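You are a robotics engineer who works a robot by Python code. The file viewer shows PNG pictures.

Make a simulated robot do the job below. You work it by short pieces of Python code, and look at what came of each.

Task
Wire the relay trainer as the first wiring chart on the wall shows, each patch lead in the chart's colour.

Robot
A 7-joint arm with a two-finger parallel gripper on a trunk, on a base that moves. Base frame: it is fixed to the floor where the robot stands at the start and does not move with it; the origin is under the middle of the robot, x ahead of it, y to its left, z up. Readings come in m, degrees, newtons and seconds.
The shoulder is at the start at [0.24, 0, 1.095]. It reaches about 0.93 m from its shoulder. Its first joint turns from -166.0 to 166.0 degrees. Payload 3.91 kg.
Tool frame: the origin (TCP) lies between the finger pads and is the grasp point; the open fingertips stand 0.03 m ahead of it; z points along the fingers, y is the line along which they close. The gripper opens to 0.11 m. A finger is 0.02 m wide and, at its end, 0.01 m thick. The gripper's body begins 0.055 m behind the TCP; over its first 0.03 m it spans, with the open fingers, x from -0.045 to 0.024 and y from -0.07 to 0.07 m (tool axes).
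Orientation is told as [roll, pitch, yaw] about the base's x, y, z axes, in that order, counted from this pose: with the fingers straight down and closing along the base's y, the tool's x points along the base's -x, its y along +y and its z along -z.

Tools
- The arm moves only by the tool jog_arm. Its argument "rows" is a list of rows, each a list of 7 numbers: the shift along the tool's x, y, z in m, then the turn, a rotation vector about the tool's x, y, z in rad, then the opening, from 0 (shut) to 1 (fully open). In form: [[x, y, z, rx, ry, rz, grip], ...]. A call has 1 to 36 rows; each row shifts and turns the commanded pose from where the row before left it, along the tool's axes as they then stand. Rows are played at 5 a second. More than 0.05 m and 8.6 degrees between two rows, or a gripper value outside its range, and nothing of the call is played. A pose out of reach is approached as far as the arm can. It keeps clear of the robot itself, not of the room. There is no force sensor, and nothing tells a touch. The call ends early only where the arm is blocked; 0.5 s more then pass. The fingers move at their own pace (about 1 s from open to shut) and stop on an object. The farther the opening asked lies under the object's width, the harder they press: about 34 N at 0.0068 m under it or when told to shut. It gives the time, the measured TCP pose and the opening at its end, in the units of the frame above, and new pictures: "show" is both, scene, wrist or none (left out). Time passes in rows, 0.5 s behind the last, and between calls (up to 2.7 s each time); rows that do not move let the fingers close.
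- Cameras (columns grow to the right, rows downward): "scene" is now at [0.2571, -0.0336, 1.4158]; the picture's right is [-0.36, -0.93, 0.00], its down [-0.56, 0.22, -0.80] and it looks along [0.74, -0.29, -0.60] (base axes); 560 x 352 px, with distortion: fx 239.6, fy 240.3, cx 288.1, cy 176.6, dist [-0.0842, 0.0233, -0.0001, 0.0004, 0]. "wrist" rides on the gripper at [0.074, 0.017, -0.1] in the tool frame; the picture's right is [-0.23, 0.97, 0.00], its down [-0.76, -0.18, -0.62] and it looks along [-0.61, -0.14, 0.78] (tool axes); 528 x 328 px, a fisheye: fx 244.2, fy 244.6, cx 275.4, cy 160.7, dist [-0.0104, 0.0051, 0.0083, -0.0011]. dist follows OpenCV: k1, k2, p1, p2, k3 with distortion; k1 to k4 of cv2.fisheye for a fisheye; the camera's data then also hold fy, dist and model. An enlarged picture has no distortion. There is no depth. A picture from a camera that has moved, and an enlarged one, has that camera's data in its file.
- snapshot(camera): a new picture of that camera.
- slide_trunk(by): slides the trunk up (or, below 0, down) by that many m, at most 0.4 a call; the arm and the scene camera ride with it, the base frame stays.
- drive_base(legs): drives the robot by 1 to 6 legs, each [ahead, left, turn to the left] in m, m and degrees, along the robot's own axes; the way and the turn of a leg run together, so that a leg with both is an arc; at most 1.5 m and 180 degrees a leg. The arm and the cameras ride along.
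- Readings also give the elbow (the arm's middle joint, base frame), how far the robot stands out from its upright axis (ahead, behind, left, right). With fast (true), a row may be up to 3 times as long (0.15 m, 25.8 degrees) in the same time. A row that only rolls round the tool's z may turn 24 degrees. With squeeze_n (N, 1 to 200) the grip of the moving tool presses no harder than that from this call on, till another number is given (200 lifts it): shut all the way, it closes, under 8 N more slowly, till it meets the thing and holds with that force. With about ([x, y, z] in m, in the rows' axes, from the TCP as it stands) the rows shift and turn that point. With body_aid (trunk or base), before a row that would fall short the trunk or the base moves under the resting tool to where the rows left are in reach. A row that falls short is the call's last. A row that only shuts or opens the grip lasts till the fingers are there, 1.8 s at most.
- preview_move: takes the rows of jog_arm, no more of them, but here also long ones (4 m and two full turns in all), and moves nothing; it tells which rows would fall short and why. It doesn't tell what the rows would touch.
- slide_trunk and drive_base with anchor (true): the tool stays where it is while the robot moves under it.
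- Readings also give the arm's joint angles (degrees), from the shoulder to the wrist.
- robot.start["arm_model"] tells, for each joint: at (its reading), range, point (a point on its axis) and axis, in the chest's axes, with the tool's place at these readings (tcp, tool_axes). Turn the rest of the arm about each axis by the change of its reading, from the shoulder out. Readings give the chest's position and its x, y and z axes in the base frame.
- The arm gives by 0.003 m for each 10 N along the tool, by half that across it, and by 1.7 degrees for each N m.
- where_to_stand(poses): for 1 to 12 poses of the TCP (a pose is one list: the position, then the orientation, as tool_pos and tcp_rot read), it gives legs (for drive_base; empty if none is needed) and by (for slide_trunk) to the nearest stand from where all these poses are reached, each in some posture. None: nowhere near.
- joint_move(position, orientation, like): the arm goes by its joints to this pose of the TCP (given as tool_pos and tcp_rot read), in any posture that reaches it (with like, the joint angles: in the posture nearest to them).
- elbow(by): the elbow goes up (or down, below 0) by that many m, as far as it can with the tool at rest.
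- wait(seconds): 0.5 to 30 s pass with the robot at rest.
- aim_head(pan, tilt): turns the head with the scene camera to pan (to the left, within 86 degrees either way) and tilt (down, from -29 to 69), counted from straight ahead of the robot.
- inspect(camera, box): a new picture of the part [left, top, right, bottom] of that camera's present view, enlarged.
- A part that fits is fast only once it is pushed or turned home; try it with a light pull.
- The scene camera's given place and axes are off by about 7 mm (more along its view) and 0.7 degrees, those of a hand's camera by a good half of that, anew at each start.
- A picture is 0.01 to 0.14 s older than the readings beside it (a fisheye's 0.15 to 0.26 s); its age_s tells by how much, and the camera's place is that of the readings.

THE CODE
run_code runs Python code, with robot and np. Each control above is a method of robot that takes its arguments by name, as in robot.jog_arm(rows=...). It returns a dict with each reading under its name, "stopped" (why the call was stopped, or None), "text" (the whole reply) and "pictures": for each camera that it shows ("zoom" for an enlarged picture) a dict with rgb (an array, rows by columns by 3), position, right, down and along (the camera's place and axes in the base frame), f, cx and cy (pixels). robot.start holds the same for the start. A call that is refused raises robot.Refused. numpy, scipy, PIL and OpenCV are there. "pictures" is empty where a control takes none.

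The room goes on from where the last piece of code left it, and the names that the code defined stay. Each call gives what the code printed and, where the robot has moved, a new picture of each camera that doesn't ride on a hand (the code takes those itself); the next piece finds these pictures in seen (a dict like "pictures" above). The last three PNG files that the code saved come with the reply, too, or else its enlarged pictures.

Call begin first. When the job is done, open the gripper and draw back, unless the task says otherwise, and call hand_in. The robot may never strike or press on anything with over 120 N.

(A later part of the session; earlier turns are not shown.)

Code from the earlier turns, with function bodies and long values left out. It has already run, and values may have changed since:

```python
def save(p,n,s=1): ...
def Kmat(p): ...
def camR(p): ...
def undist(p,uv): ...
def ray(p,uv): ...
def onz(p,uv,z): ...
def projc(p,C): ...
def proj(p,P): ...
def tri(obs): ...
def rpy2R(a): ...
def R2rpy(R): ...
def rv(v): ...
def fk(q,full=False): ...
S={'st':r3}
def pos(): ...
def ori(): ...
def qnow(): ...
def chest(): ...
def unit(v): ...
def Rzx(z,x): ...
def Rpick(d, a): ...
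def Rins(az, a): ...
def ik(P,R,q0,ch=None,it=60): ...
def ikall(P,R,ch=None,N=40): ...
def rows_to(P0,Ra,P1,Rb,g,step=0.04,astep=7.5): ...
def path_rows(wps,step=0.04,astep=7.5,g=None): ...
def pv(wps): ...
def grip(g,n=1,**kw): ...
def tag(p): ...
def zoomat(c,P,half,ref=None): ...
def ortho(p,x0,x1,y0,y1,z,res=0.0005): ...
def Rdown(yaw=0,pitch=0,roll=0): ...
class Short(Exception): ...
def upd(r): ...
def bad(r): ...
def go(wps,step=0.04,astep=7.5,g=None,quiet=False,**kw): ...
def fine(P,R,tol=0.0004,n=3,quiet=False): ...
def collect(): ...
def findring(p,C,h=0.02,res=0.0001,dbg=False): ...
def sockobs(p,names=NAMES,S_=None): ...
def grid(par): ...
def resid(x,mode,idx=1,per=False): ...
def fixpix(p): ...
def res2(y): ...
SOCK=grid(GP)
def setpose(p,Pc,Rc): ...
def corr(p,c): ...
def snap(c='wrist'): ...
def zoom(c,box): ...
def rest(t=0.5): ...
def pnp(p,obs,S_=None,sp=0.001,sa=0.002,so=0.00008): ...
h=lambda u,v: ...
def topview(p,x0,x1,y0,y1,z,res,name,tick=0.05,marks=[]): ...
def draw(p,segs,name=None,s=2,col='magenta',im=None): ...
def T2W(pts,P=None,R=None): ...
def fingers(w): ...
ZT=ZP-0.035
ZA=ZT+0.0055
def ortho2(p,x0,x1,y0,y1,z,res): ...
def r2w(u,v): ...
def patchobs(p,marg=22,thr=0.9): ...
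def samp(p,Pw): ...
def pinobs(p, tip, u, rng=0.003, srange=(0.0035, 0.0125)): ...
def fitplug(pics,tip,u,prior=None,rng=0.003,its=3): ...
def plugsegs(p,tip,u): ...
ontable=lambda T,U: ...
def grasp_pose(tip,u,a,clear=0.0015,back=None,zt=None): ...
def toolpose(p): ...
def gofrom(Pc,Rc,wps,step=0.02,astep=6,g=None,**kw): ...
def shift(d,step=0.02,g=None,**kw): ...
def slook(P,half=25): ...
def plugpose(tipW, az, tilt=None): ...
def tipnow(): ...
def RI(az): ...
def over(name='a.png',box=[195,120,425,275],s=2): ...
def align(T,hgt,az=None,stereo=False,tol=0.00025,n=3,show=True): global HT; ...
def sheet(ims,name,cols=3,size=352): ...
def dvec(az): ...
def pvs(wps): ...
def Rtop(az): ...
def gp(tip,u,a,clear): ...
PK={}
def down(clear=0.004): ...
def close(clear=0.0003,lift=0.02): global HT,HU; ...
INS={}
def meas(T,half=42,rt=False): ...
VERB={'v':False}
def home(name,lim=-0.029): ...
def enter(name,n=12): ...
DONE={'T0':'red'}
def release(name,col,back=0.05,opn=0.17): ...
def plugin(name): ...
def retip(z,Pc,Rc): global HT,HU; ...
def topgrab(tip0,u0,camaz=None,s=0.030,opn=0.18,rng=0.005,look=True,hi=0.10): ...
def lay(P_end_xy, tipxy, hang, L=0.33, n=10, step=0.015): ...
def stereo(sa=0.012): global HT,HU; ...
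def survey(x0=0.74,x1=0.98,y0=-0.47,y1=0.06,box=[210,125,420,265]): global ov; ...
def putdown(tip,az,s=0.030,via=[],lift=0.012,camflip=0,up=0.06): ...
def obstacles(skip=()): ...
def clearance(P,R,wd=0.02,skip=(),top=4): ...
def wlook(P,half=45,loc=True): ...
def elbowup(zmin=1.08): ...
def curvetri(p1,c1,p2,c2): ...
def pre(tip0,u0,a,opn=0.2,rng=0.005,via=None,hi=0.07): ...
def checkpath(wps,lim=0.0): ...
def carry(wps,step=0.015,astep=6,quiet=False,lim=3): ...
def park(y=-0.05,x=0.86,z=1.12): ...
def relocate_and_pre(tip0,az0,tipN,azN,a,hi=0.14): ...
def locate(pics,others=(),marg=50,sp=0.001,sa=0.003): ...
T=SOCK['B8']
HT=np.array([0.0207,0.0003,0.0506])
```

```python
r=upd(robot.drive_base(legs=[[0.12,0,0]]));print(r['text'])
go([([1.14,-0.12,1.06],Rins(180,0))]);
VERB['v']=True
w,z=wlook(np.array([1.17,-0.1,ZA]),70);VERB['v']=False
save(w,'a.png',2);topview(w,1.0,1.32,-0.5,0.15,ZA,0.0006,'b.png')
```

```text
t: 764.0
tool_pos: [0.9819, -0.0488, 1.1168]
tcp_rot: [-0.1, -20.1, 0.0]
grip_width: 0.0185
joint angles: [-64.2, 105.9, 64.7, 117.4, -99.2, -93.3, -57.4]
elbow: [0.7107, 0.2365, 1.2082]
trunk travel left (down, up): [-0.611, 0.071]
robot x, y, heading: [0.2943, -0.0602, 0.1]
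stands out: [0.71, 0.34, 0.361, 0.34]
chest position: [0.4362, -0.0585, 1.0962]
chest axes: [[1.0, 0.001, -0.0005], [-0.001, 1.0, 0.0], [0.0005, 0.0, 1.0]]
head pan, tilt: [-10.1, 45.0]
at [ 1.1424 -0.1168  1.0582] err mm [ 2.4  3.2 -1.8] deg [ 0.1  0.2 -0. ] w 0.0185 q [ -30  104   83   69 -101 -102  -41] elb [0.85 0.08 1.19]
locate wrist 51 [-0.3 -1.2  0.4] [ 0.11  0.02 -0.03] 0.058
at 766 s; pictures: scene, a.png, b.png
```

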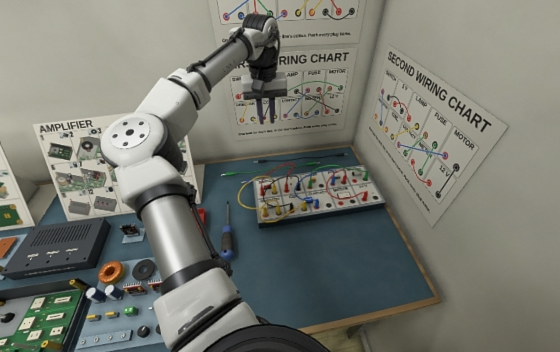

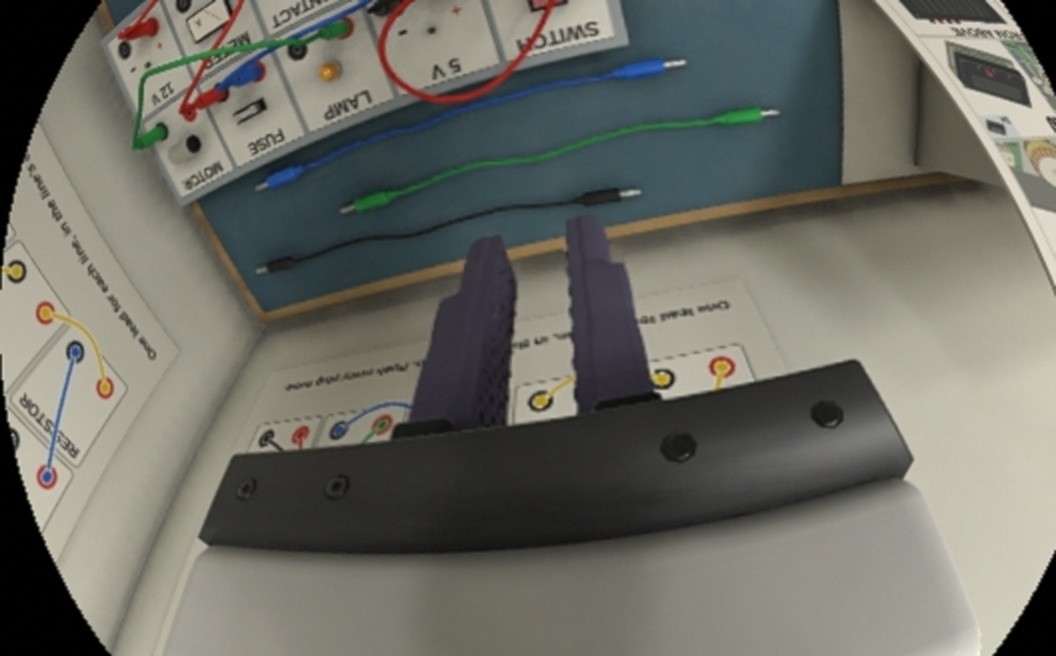

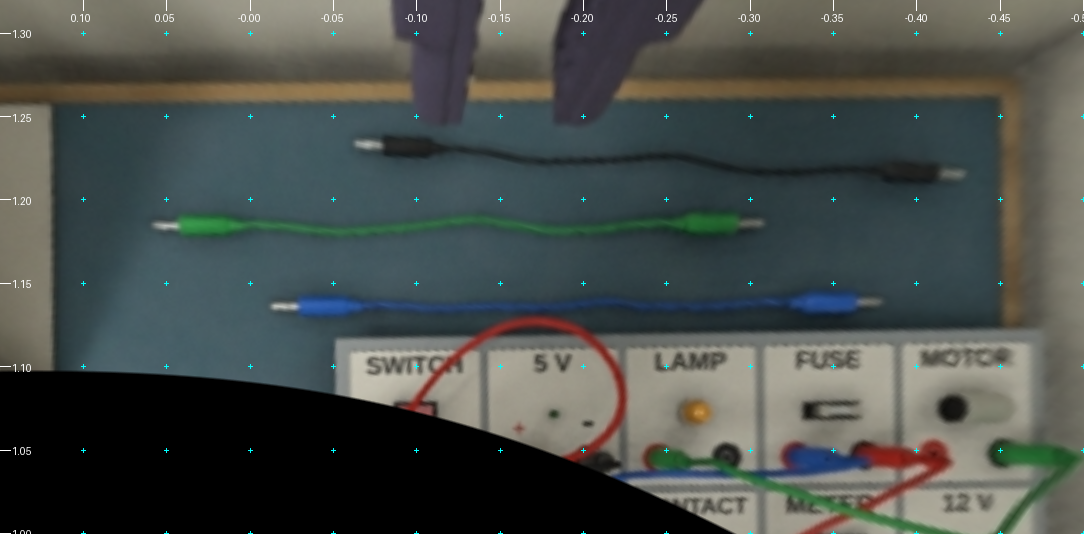

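```python
def lean(R,deg): return rv([0,np.radians(-deg),0])@R
Pt=np.array([1.186,-0.278,ZT+0.031]);Rt=Rtop(90)
print(clearance(Pt,Rt),pvs([(Pt+[0,0,0.2],Rt),(Pt,None),(Pt+[0,0,0.15],None),([1.186,-0.22,1.2],lean(Rt,40)),([1.186,-0.2,1.34],lean(Rt,55))]))
go([([1.16,-0.25,1.05],Rt)])
print(topgrab([1.186,-0.308],dvec(270),camaz=90,hi=0.17))
PK['im'].save('a.png');save(snap(),'b.png',2)
```

```text
[(46.3, 'trainer', 'fB2'), (49.9, 'lamp', 'body'), (55.3, 'fuse', 'body'), (57.0, 'backwall', 'body')] ok
at [ 1.1611 -0.2546  1.0544] err mm [ 1.1 -4.6  4.4] deg [ 0.1 -0.1 -0.2] w 0.0185 q [ -10  102   82   54  -95 -103   45] elb [ 0.89 -0.03  1.17]
at [ 1.1864 -0.2799  0.8675] err mm [ 0.4 -1.9 -1.1] deg [0. 0. 0.] w 0.0196 q [ -5  88  90  47 -89 -88  47] elb [ 0.9  -0.06  1.08]
plug [ 1.1864 -0.3078  0.8081] -90.0 score 7.0
grip 0.0136
grip 0.0097
True
at 776 s; pictures: scene, a.png, b.png
```

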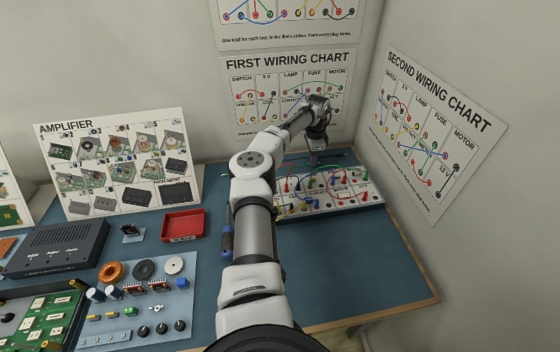

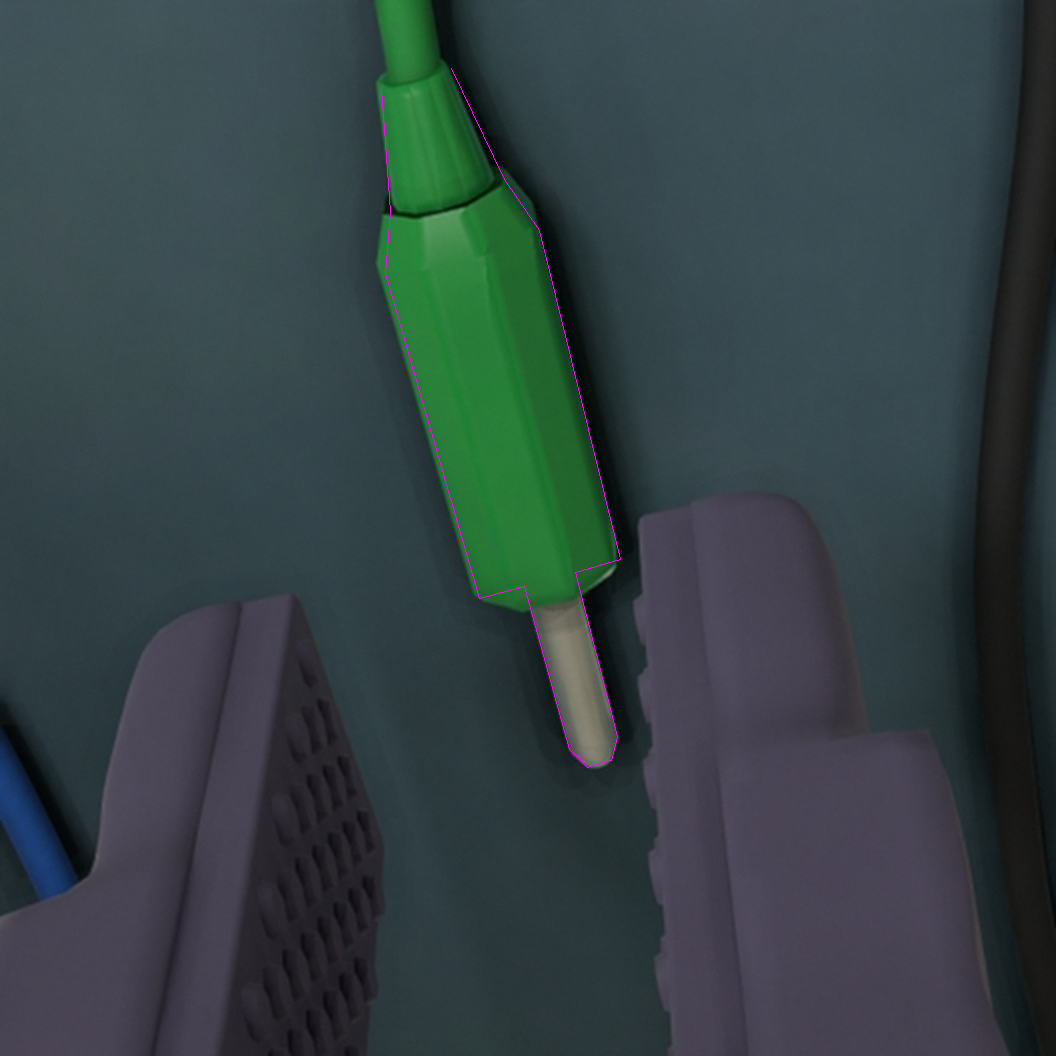

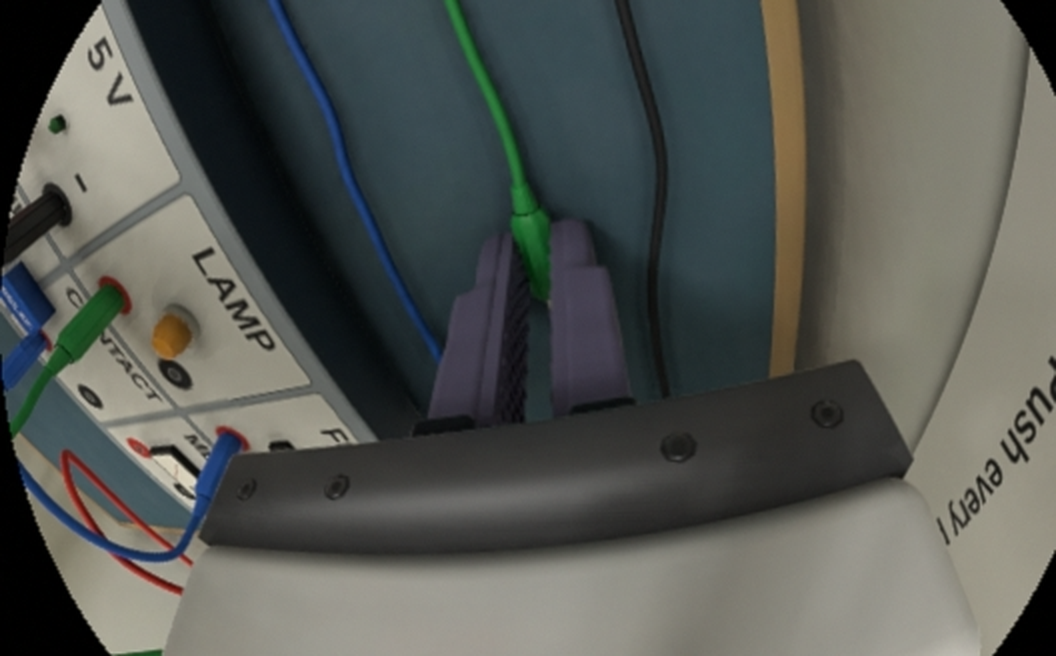

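```python
go([([1.186,-0.27,0.98],None),([1.186,-0.20,1.15],lean(Rt,30)),([1.186,-0.18,1.22],lean(Rt,42)),([1.186,-0.18,1.335],lean(Rt,55))],step=0.02);rest(2)
zz=over('a.png',[180,0,420,220]);ww=snap();save(ww,'b.png',2)
```

```text
at [ 1.1852 -0.18    1.3349] err mm [-0.8  0.  -0.1] deg [-0.1 -0.1  0.5] w 0.0097 q [-26 111  59  76 -61 -89  43] elb [0.84 0.06 1.25]
at 784 s; pictures: scene, a.png, b.png
```

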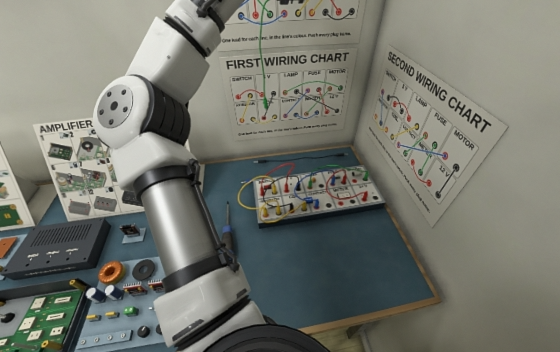

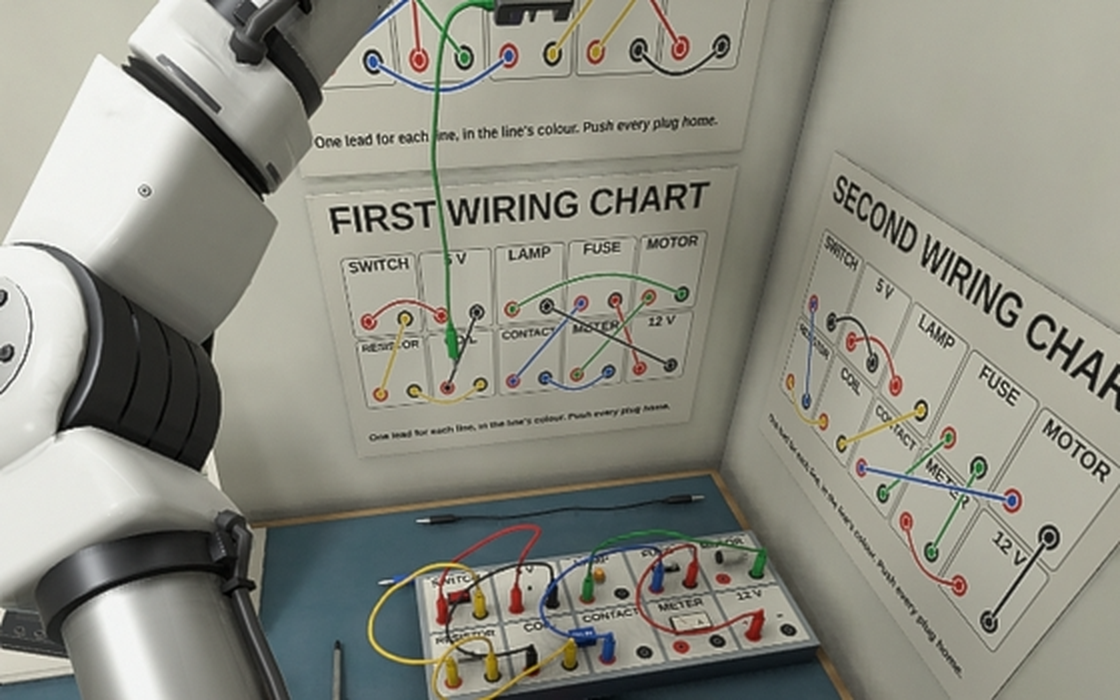

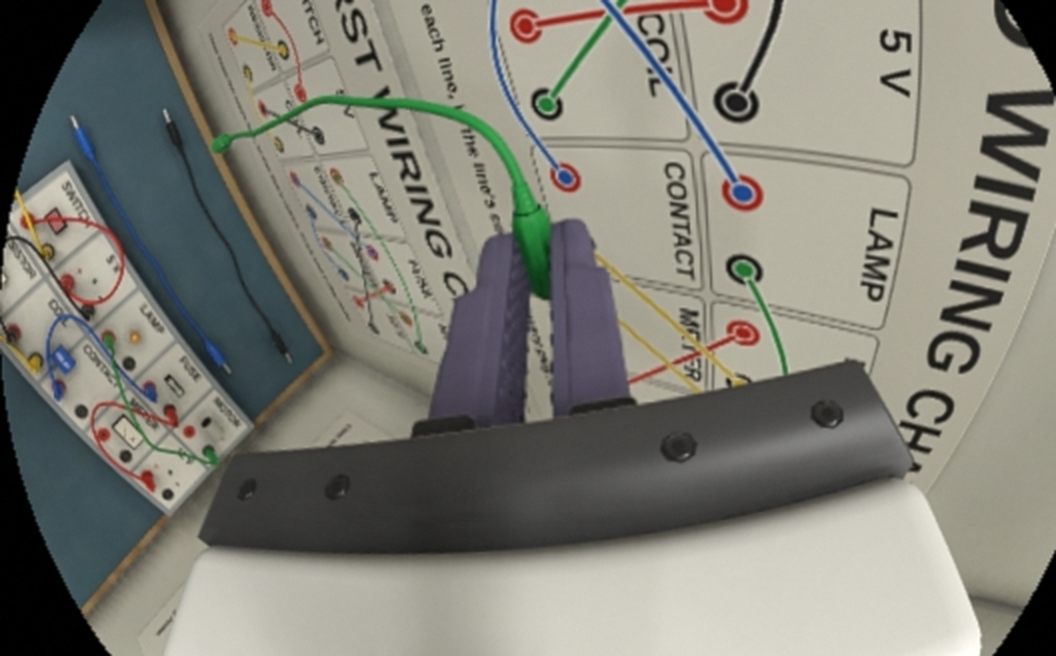

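```python
X,e=tri([(zz,h(455,371)),(ww,h(213,148))]);print(X,e)
r=upd(robot.drive_base(legs=[[-0.12,0,0]]));print(r['robot x, y, heading'],pos())
go([([0.87,-0.16,1.32],lean(Rt,25)),([0.83,-0.15,1.19],Rt)],step=0.012);rest(2)
zz=over('a.png',[200,60,440,290]);ww=snap();save(ww,'b.png',2)
```

```text
[ 1.2115 -0.1226  1.023 ] [0.0002 0.0002]
[0.1748, -0.0594, 0.0] [ 1.0607 -0.1771  1.3349]
at [ 0.833  -0.1492  1.1912] err mm [3.  0.8 1.2] deg [ 0.3 -0.4 -0. ] w 0.0097 q [ -42  111   62   98 -116 -113   23] elb [0.68 0.14 1.24]
at 795 s; pictures: scene, a.png, b.png
```

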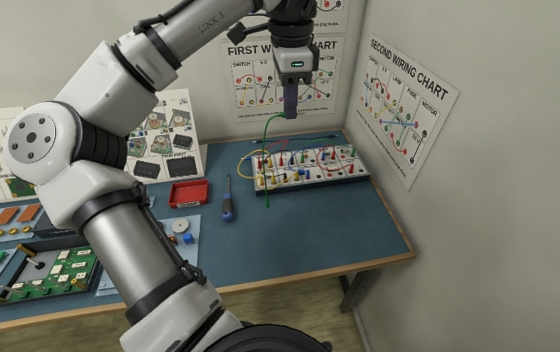

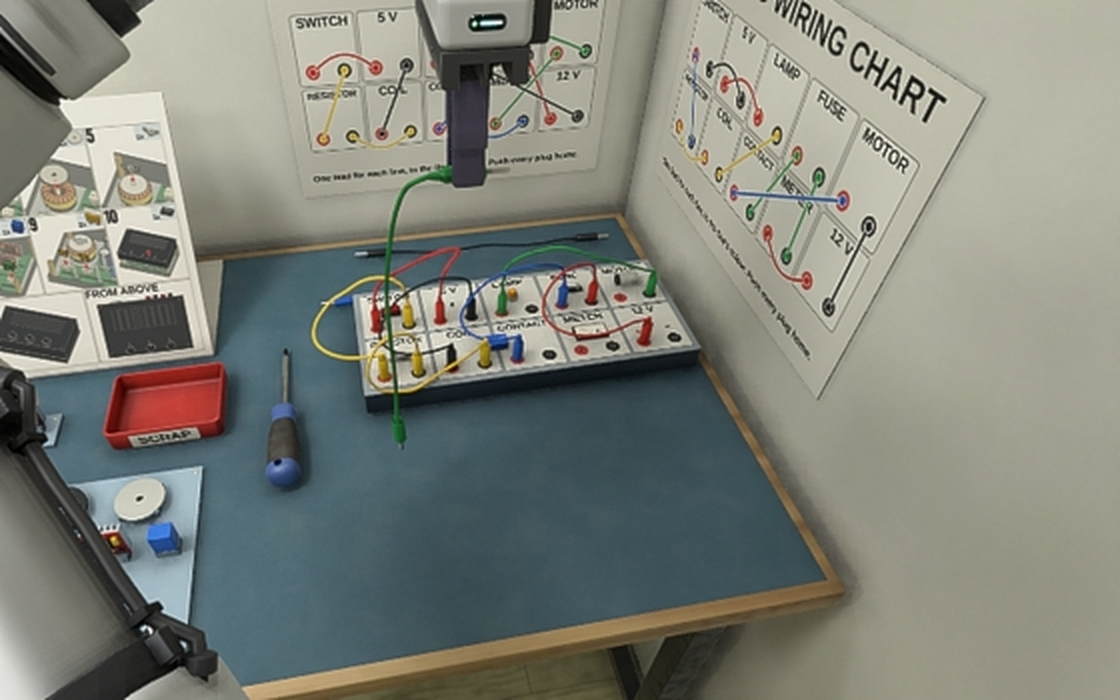

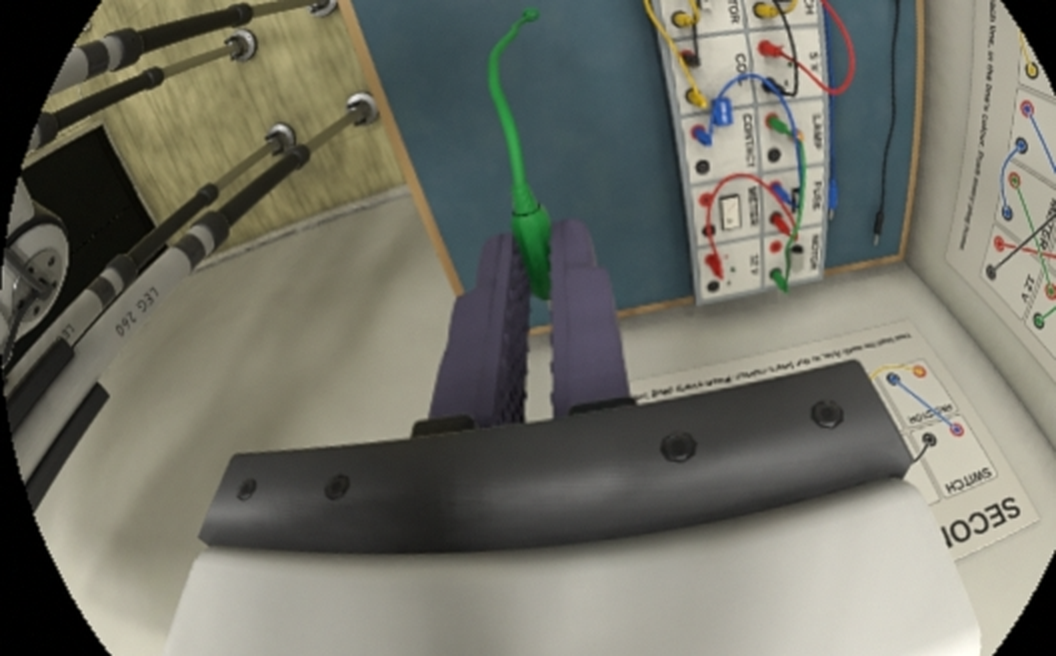

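```python
X,e=tri([(zz,h(403,448)),(ww,h(533,14))]);print(X,e,X-pos())
def lay_and_pre(hang):
    lay([0.86,-0.395],[0.75,-0.10],hang)
    shift([0,0,ZT+0.0318-pos()[2]],0.003)
    grip(0.17,2);shift([0,0,0.06],0.015)
    w,z=wlook(np.array([0.86,-0.405,ZA]),50)
    tip,u,rs,ob=fitplug([z],np.array([0.86,-0.425,ZA]),dvec(272),ontable,rng=0.008);print(tip,u,ob[0]['sc'])
    draw(z,plugsegs(z,tip,u),'a.png',s=1);over('b.png',[210,125,420,285]);return tip,u
tipR,uR=lay_and_pre(X-pos())
```

```text
[ 0.8375 -0.0895  0.872 ] [0.0001 0.0001] [ 0.0045  0.0596 -0.3191]
at [ 0.8617 -0.3933  0.8388] err mm [1.7 1.7 2.2] deg [ 0.  -0.1 -0.1] w 0.0097 q [ -7  89  97  89 -89 -83   9] elb [ 0.77 -0.04  1.09]
grip 0.0184
[ 0.8598 -0.4228  0.8081] [-0.1043 -0.9945 -0.    ] 6.235888
at 810 s; pictures: scene, a.png, b.png
```

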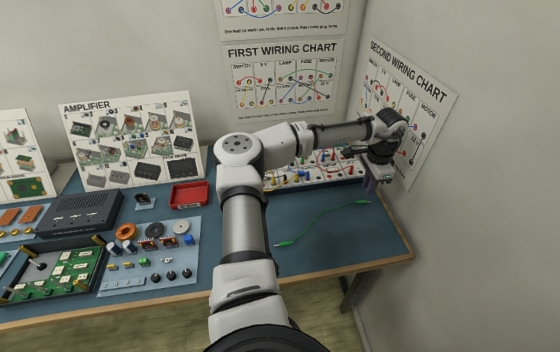

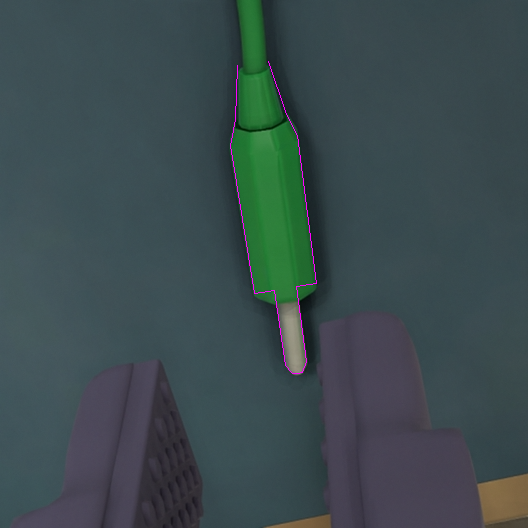

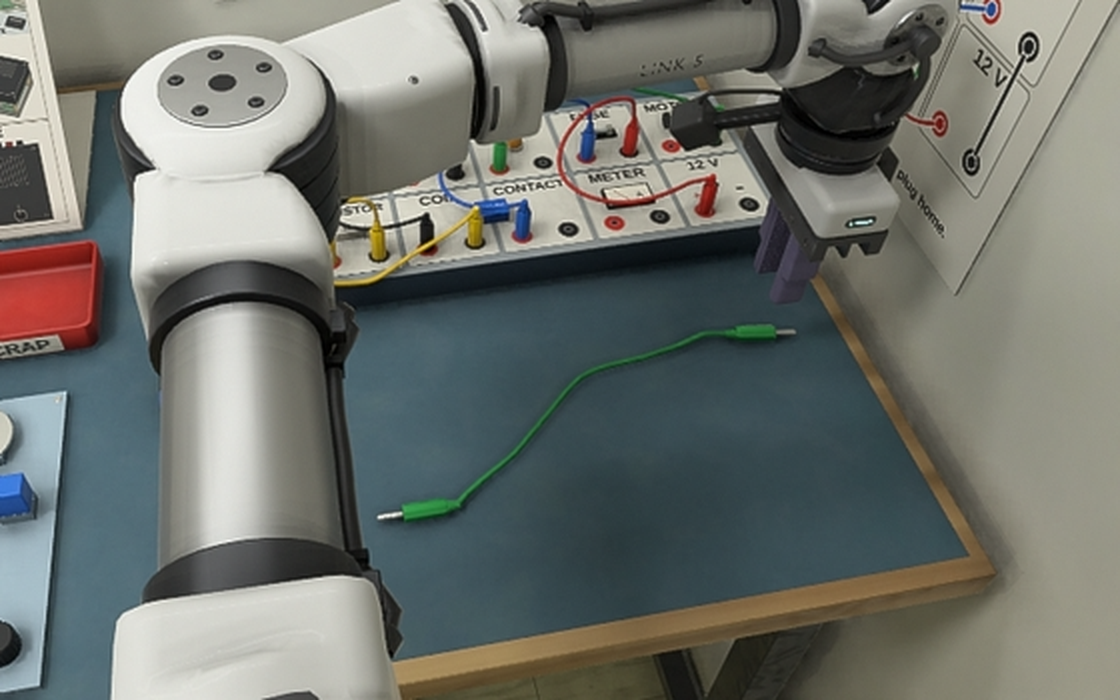

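```python
import inspect as _i
print(pos(),ori() if callable(ori) else ori,tipR,uR)
print(DONE)
```

```text
[ 0.8607 -0.3945  0.8953] [[-0.      1.     -0.0017]
 [ 1.      0.      0.0017]
 [ 0.0017 -0.0017 -1.    ]] [ 0.8598 -0.4228  0.8081] [-0.1043 -0.9945 -0.    ]
{'T0': 'red', 'T2': 'red', 'T1': 'yellow', 'B0': 'yellow', 'T4': 'green', 'T9': 'green', 'T3': 'black', 'B2': 'black', 'B1': 'yellow', 'B3': 'yellow', 'T6': 'blue', 'B4': 'blue', 'T7': 'red', 'B8': 'red'}
at 810 s; pictures: none, as the robot has not moved
```

```python
go([([0.86,-0.3,0.98],Rtop(120)),([0.86,-0.3,0.98],Rtop(200))],quiet=True)
print(clearance(*gp(tipR,uR,35,0)))
pre(tipR,uR,35,opn=0.19,via=[([0.86,-0.32,0.96],Rpick(dvec(255),55))]);down()
sheet([PK['im'],PK['im2']],'a.png',2,600);save(PK['w'],'b.png',2)
```

```text
[(11.5, 'trainer', 'body'), (21.2, 'B3', 'wrist'), (26.8, 'B4', 'wrist'), (32.5, 'B2', 'wrist')]
elbow [0.73 0.12 1.06] q [ -34   84   98  103 -119  -38 -134]
at [ 0.8663 -0.3714  0.8554] err mm [ 1.1 -0.1 -0.6] deg [-0.  -0.2 -0.4] w 0.0207 q [ -34   80  101  102 -117  -37 -130] elb [0.72 0.11 1.03]
plug [ 0.8597 -0.4229  0.8081] az -96.6 score 6.6
plug moved mm [0.1 0.  0. ] az -96.6 score 6.3 corner mm cam 4.1 tcp 2.4 in tool [ 0.0109 -0.0012  0.0573] [0.5738 0.0038 0.819 ]
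at 821 s; pictures: scene, a.png, b.png
```

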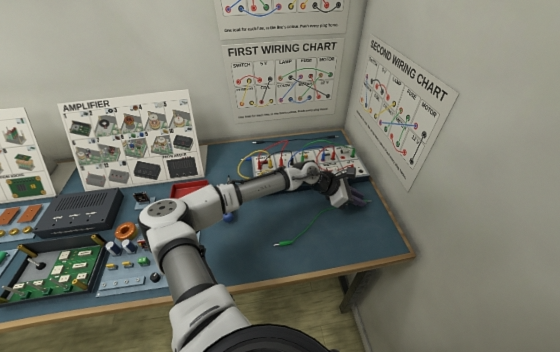

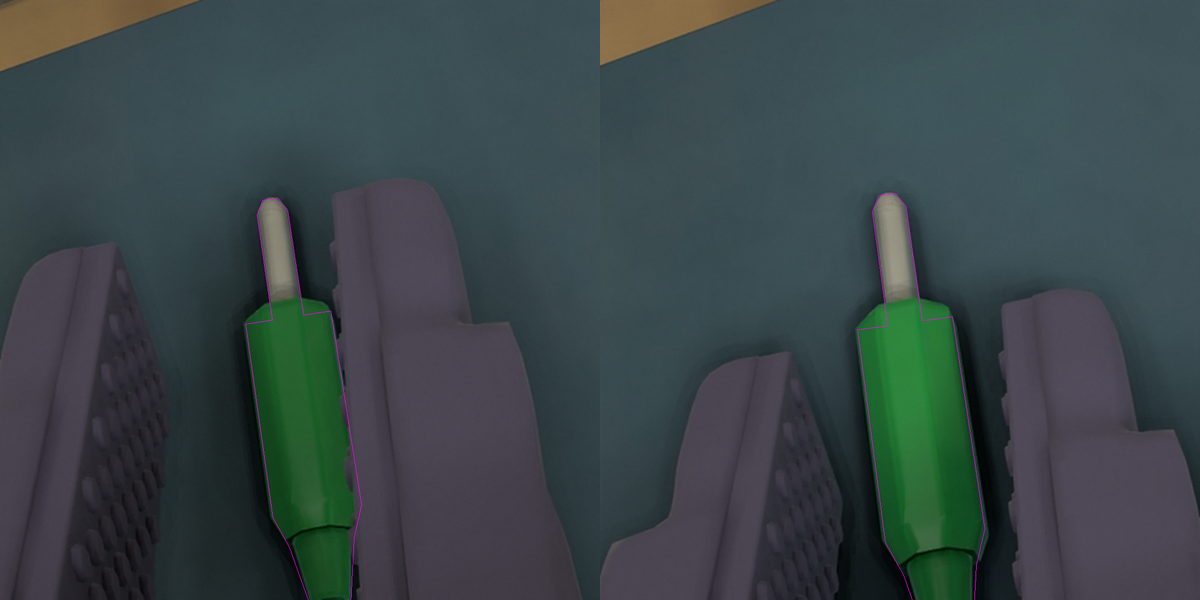

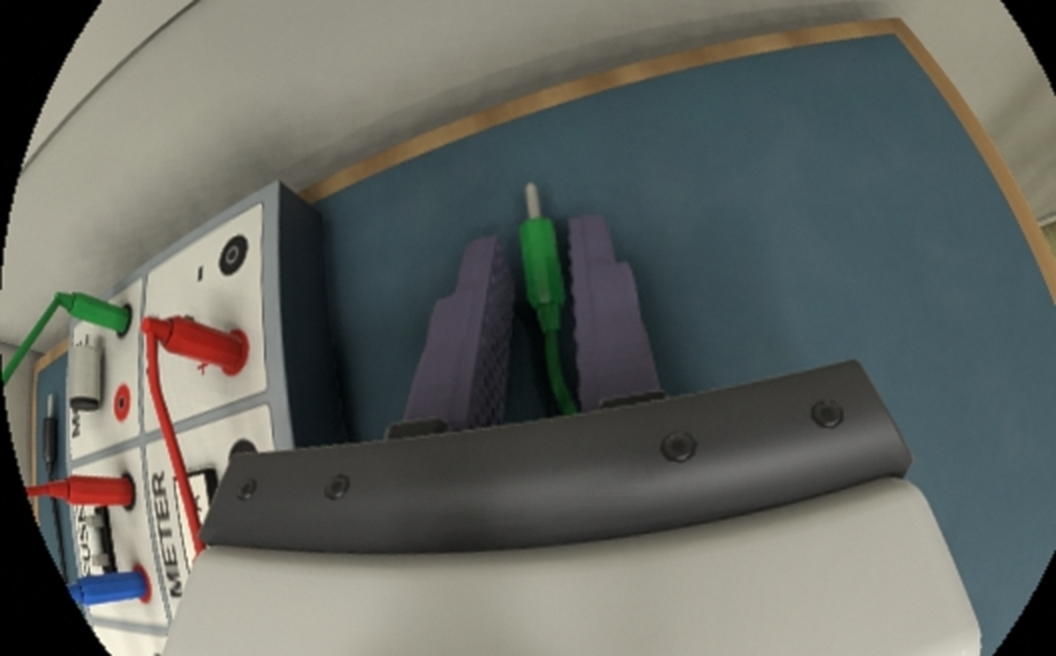

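```python
close();stereo()
sheet([PK['im3'],PK['im4'],PK['im5']],'a.png',3,400)
T=SOCK['T8']
for az in (150,160,170,180,190,200):
    print(az,clearance(*plugpose(T-[0,0,0.017],az)),clearance(*plugpose(T+[0,0,0.02],az),top=2))
```

```text
grip 0.0138
grip 0.0095
held (bench) [0.0134 0.0002 0.0554] [0.5704 0.009  0.8213] angle 34.8
held (stereo) [0.0132 0.0002 0.0559] [0.5692 0.0112 0.8221] max res 0.5 scores [5.7, 4.2] patches 42 used
150 [(-0.4, 'T7', 'fA2'), (5.7, 'trainer', 'fingerA'), (12.1, 'motor', 'fingerA'), (13.7, 'T9', 'fingerB')] [(12.3, 'T7', 'fingerA'), (23.9, 'T9', 'fingerB')]
160 [(3.0, 'T7', 'fA2'), (5.7, 'trainer', 'fingerA'), (11.7, 'T9', 'fingerB'), (13.9, 'motor', 'fingerA')] [(13.4, 'T7', 'fingerA'), (22.5, 'T9', 'fingerB')]
170 [(5.8, 'trainer', 'fingerA'), (6.5, 'T7', 'fA2'), (11.2, 'T9', 'fingerB'), (15.4, 'motor', 'fingerB')] [(15.9, 'T7', 'fingerA'), (20.9, 'T9', 'fingerB')]
180 [(5.7, 'trainer', 'fingerA'), (8.9, 'T7', 'fA2'), (10.1, 'T9', 'fB2'), (13.6, 'motor', 'fingerB')] [(18.3, 'T7', 'fingerA'), (19.0, 'T9', 'fingerB')]
190 [(5.6, 'trainer', 'fingerA'), (6.7, 'wall', 'wrist'), (7.8, 'T9', 'fB2'), (10.6, 'motor', 'fingerB')] [(6.8, 'wall', 'wrist'), (16.6, 'T9', 'fingerB')]
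200 [(-17.7, 'wall', 'wrist'), (4.3, 'T9', 'fB2'), (5.6, 'trainer', 'fingerA'), (7.5, 'motor', 'fingerB')] [(-17.7, 'wall', 'wrist'), (14.1, 'T9', 'fingerB')]
at 825 s; pictures: scene, a.png
```

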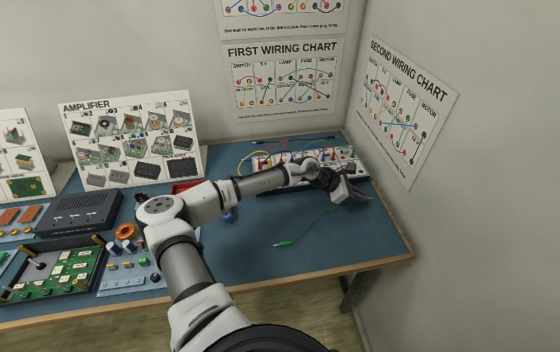

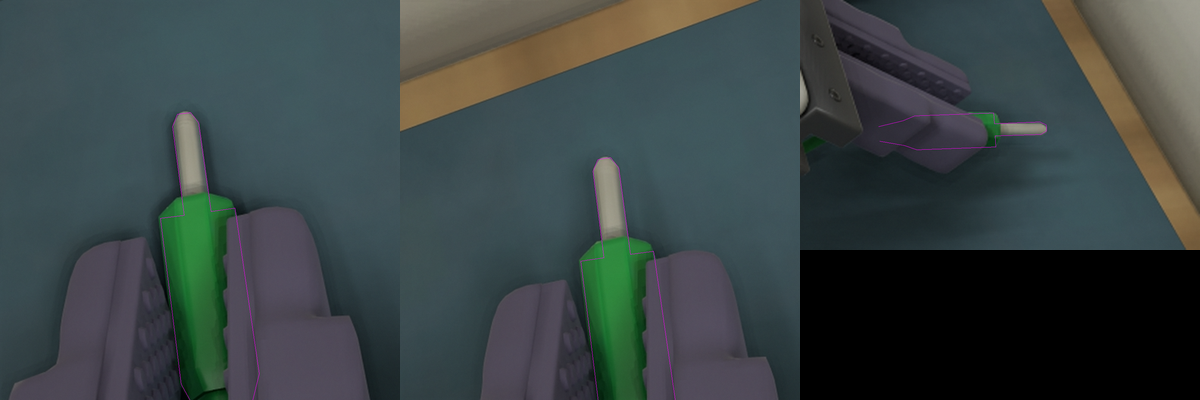

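```python
T=SOCK['T8']
carry([([0.86,-0.38,0.90],None),([0.90,-0.35,0.93],RI(176)),(T+[-0.05,0.008,0.058],None)])
w,z=wlook(T+[0,0,0.02],half=70)
draw(z,[[T]]).save('a.png');save(w,'b.png',2)
```

```text
path clearance (32.8, 'trainer', 'body', array([ 0.86 , -0.412,  0.84 ]))
tip [ 1.0011 -0.3768  0.895 ] w 0.0095 q [-12 101  98  93 -66 -75 -83] elb [ 0.77 -0.02  1.16]
at 833 s; pictures: scene, a.png, b.png
```

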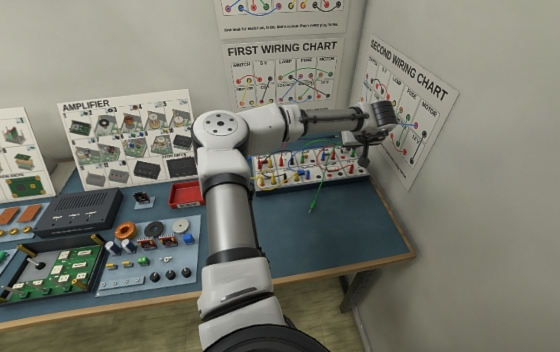

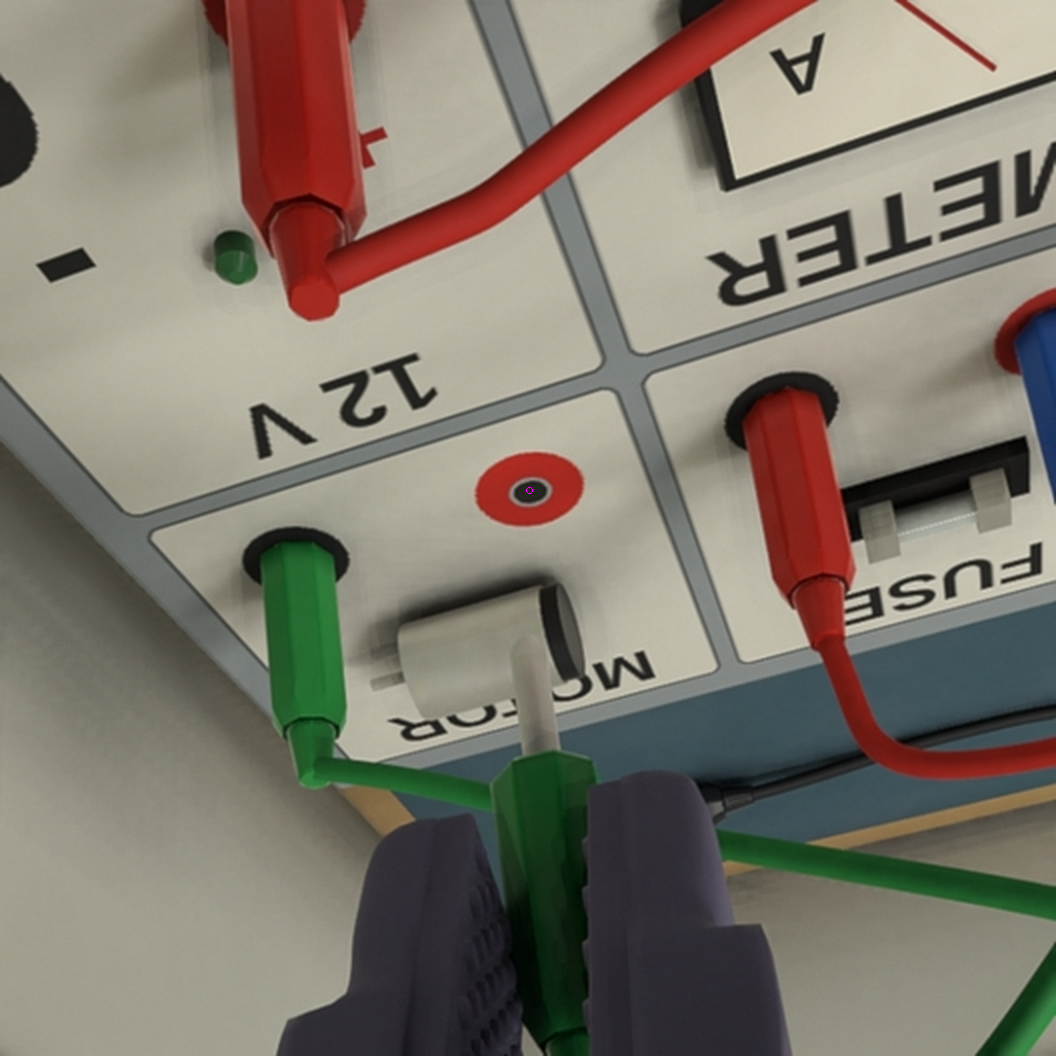

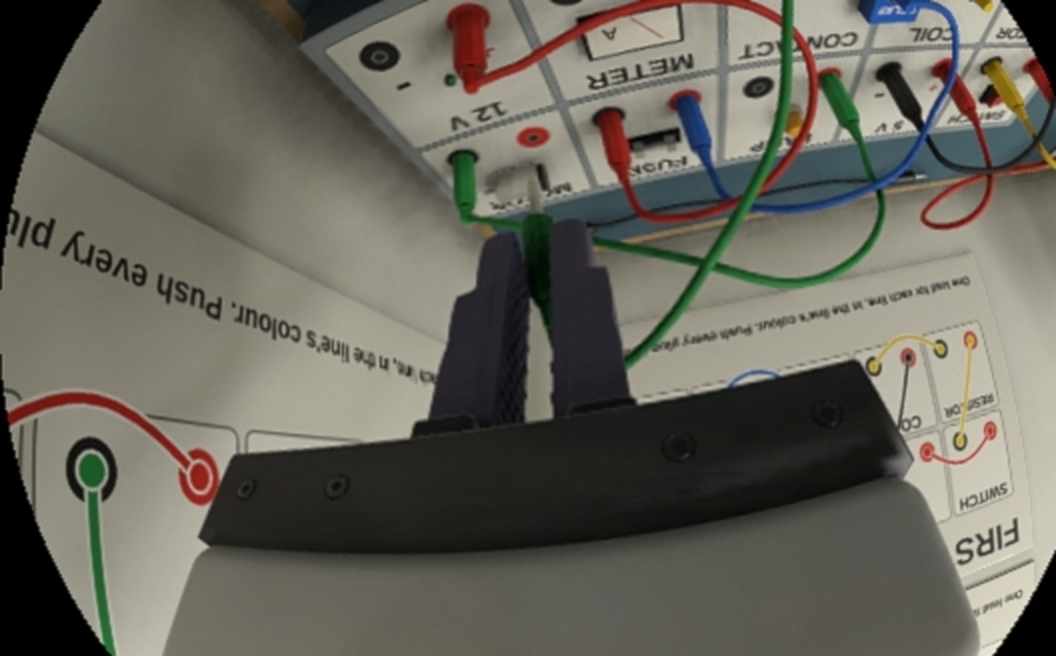

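```python
carry([(T+[-0.04,0.003,0.02],None,0.012),(T+[0,0,0.016],None,0.008)])
e,uu,Pc,Rc,n_=meas(T,half=50);print(e,uu,n_)
INS['im'].save('a.png');save(INS['w'],'b.png',2)
```

```text
path clearance (20.2, 'T7', 'fingerA', array([ 1.049, -0.384,  0.854]))
tip [ 1.0472 -0.3825  0.8524] w 0.0095 q [ -8  95 101  82 -63 -70 -78] elb [ 0.78 -0.04  1.13]
[-0.002   0.0002  0.0143] [-0.0026  0.0007 -1.    ] 39
at 836 s; pictures: scene, a.png, b.png
```

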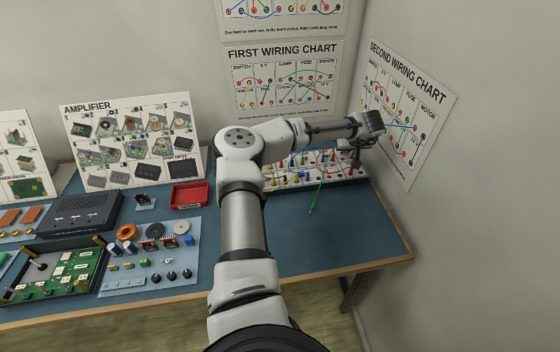

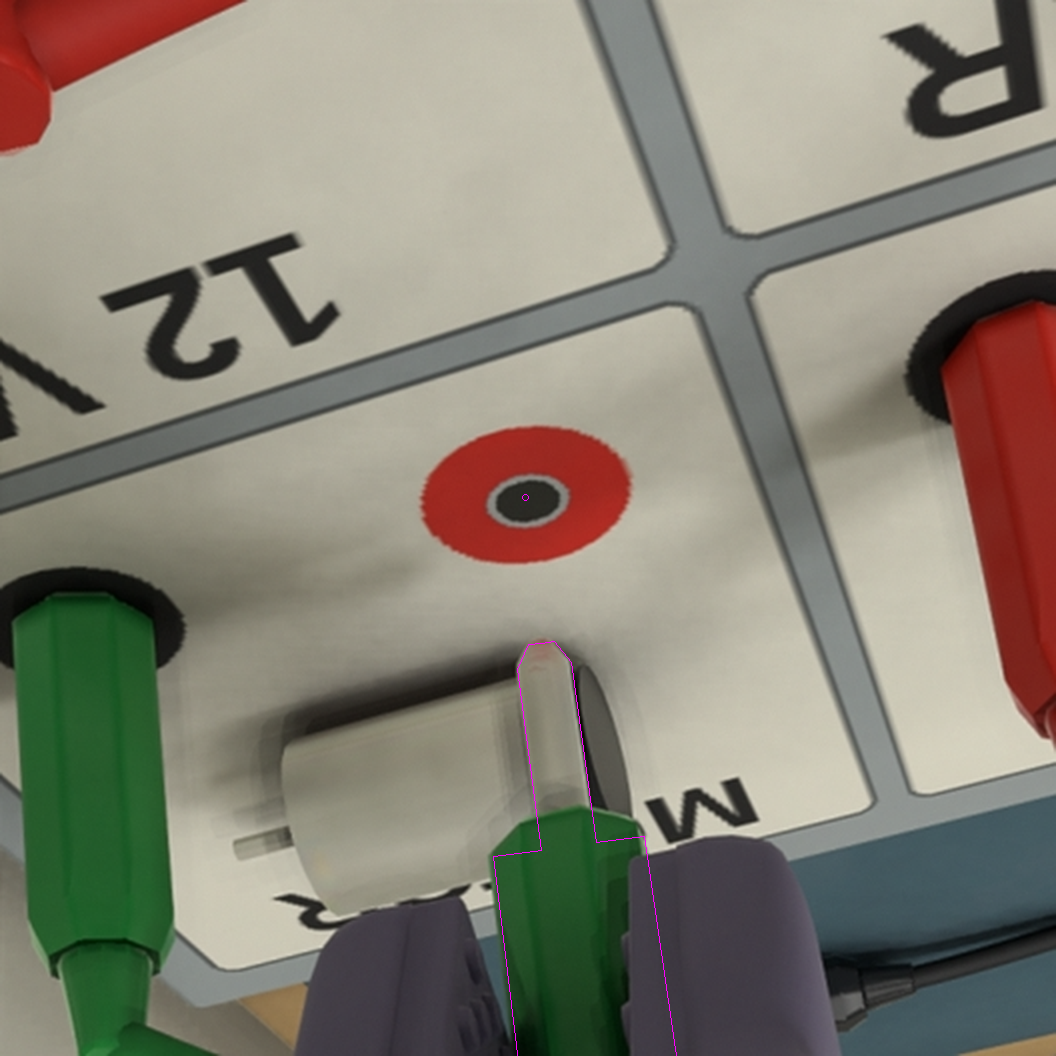

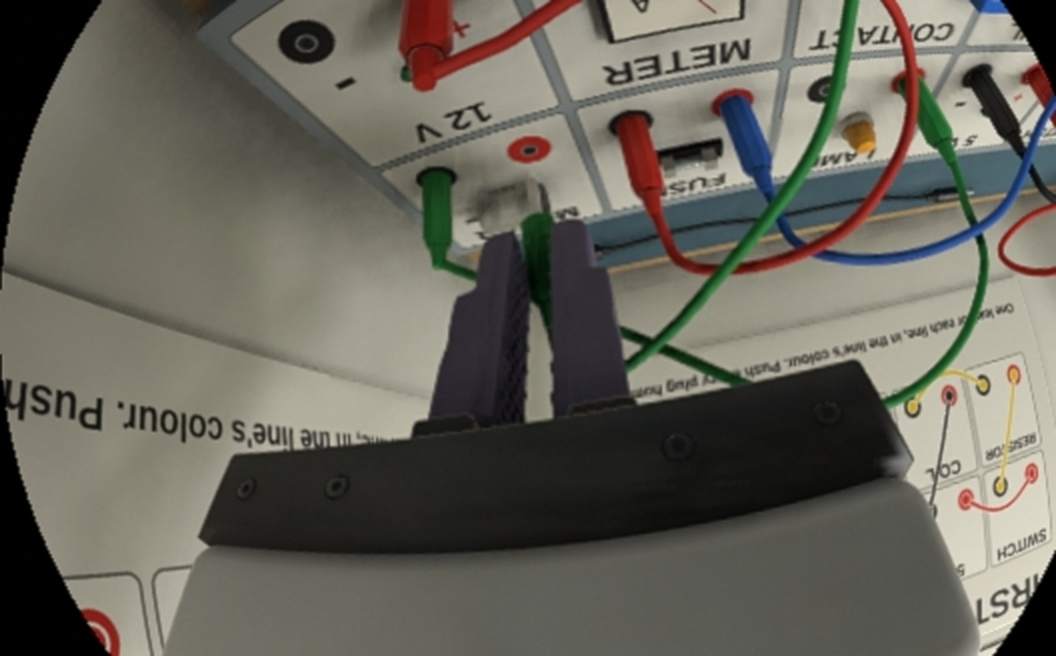

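```python
gofrom(Pc,Rc,[(T+[0,0,0.007]-Rc@HT,Rc)],step=0.005)
ok=plugin('T8')
```

```text
retip side 0.15 along (unused) 0.14 score 6.0 used
  start [ 0.1 -0.1  8.3] [-0.1  0. ] 37
  retip side 0.06 along (unused) 1.08 score 4.6 used
  enter [ 0.05 -0.23  4.15] cmd 4.2 tilt [-0.2  0.1] patches 37
  enter [-0.17 -1.19  1.77] cmd 1.7 tilt [-0.1  0.1] patches 37
  enter [ 0.06 -0.11  1.72] cmd 1.7 tilt [-0.1  0.1] patches 37
  enter [ 0.05 -0.12 -0.63] cmd -0.8 tilt [-0.1  0. ] patches 41
  enter [-0.04 -0.03 -2.61] cmd -3.3 tilt [-0.1  0.1] patches 40
  push [-0.11  0.11 -9.22] cmd -12.0 tilt [ 0.1 -0.2] patches 33
  push [  0.01   0.02 -12.89] cmd -22.5 tilt [ 0.4 -0.2] patches 28
  push [  0.04   0.   -13.27] cmd -24.5 tilt [ 0.7 -0.4] patches 27
  push [  0.19  -0.08 -16.92] cmd -26.0 tilt [ 0.6 -0.1] patches 27
  push [  0.43  -0.16 -16.97] cmd -27.5 tilt [ 0.7 -0.1] patches 29
entered True home True
at 849 s; pictures: scene, a.png
```

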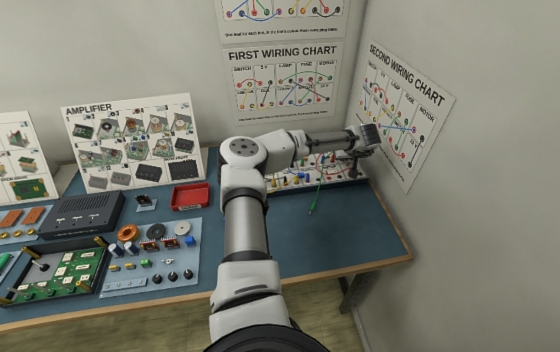

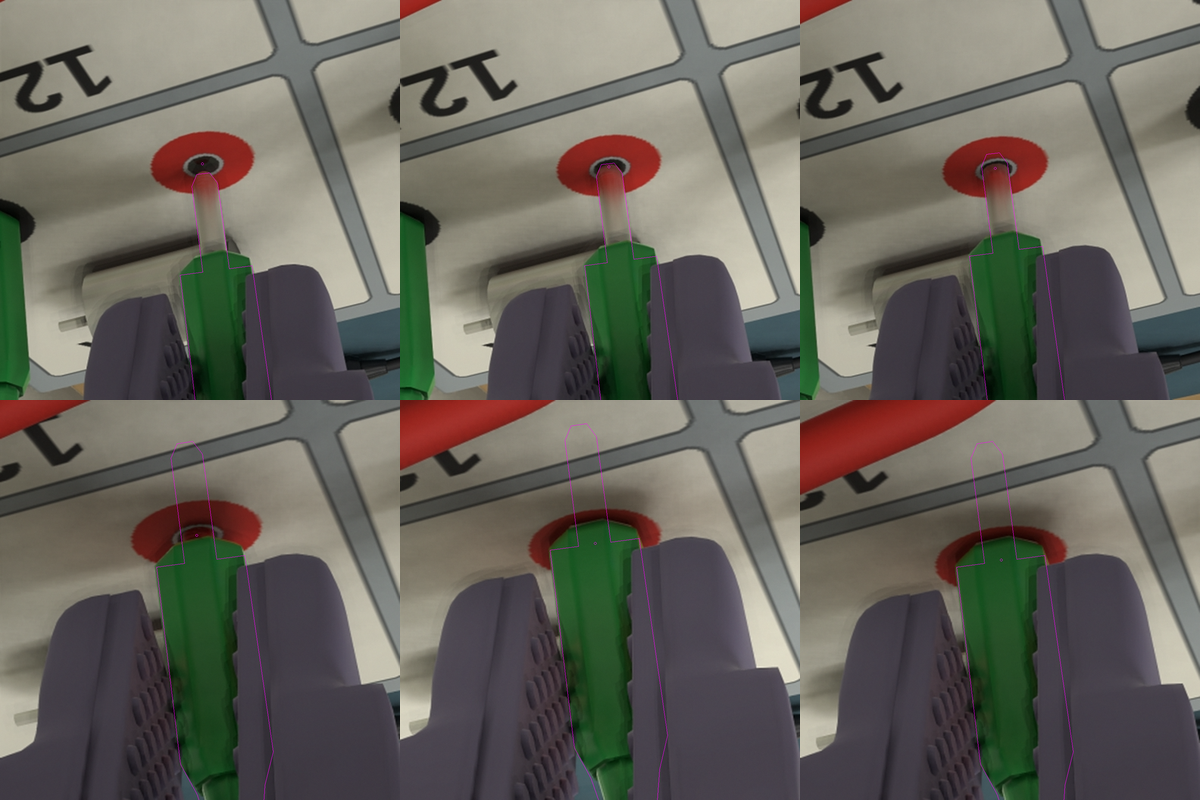

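```python
release('T8','green');INS['after'].resize((600,600)).save('a.png');park();survey()
```

```text
grip 0.0189
at 857 s; pictures: scene, a.png, b.png, c.png
```

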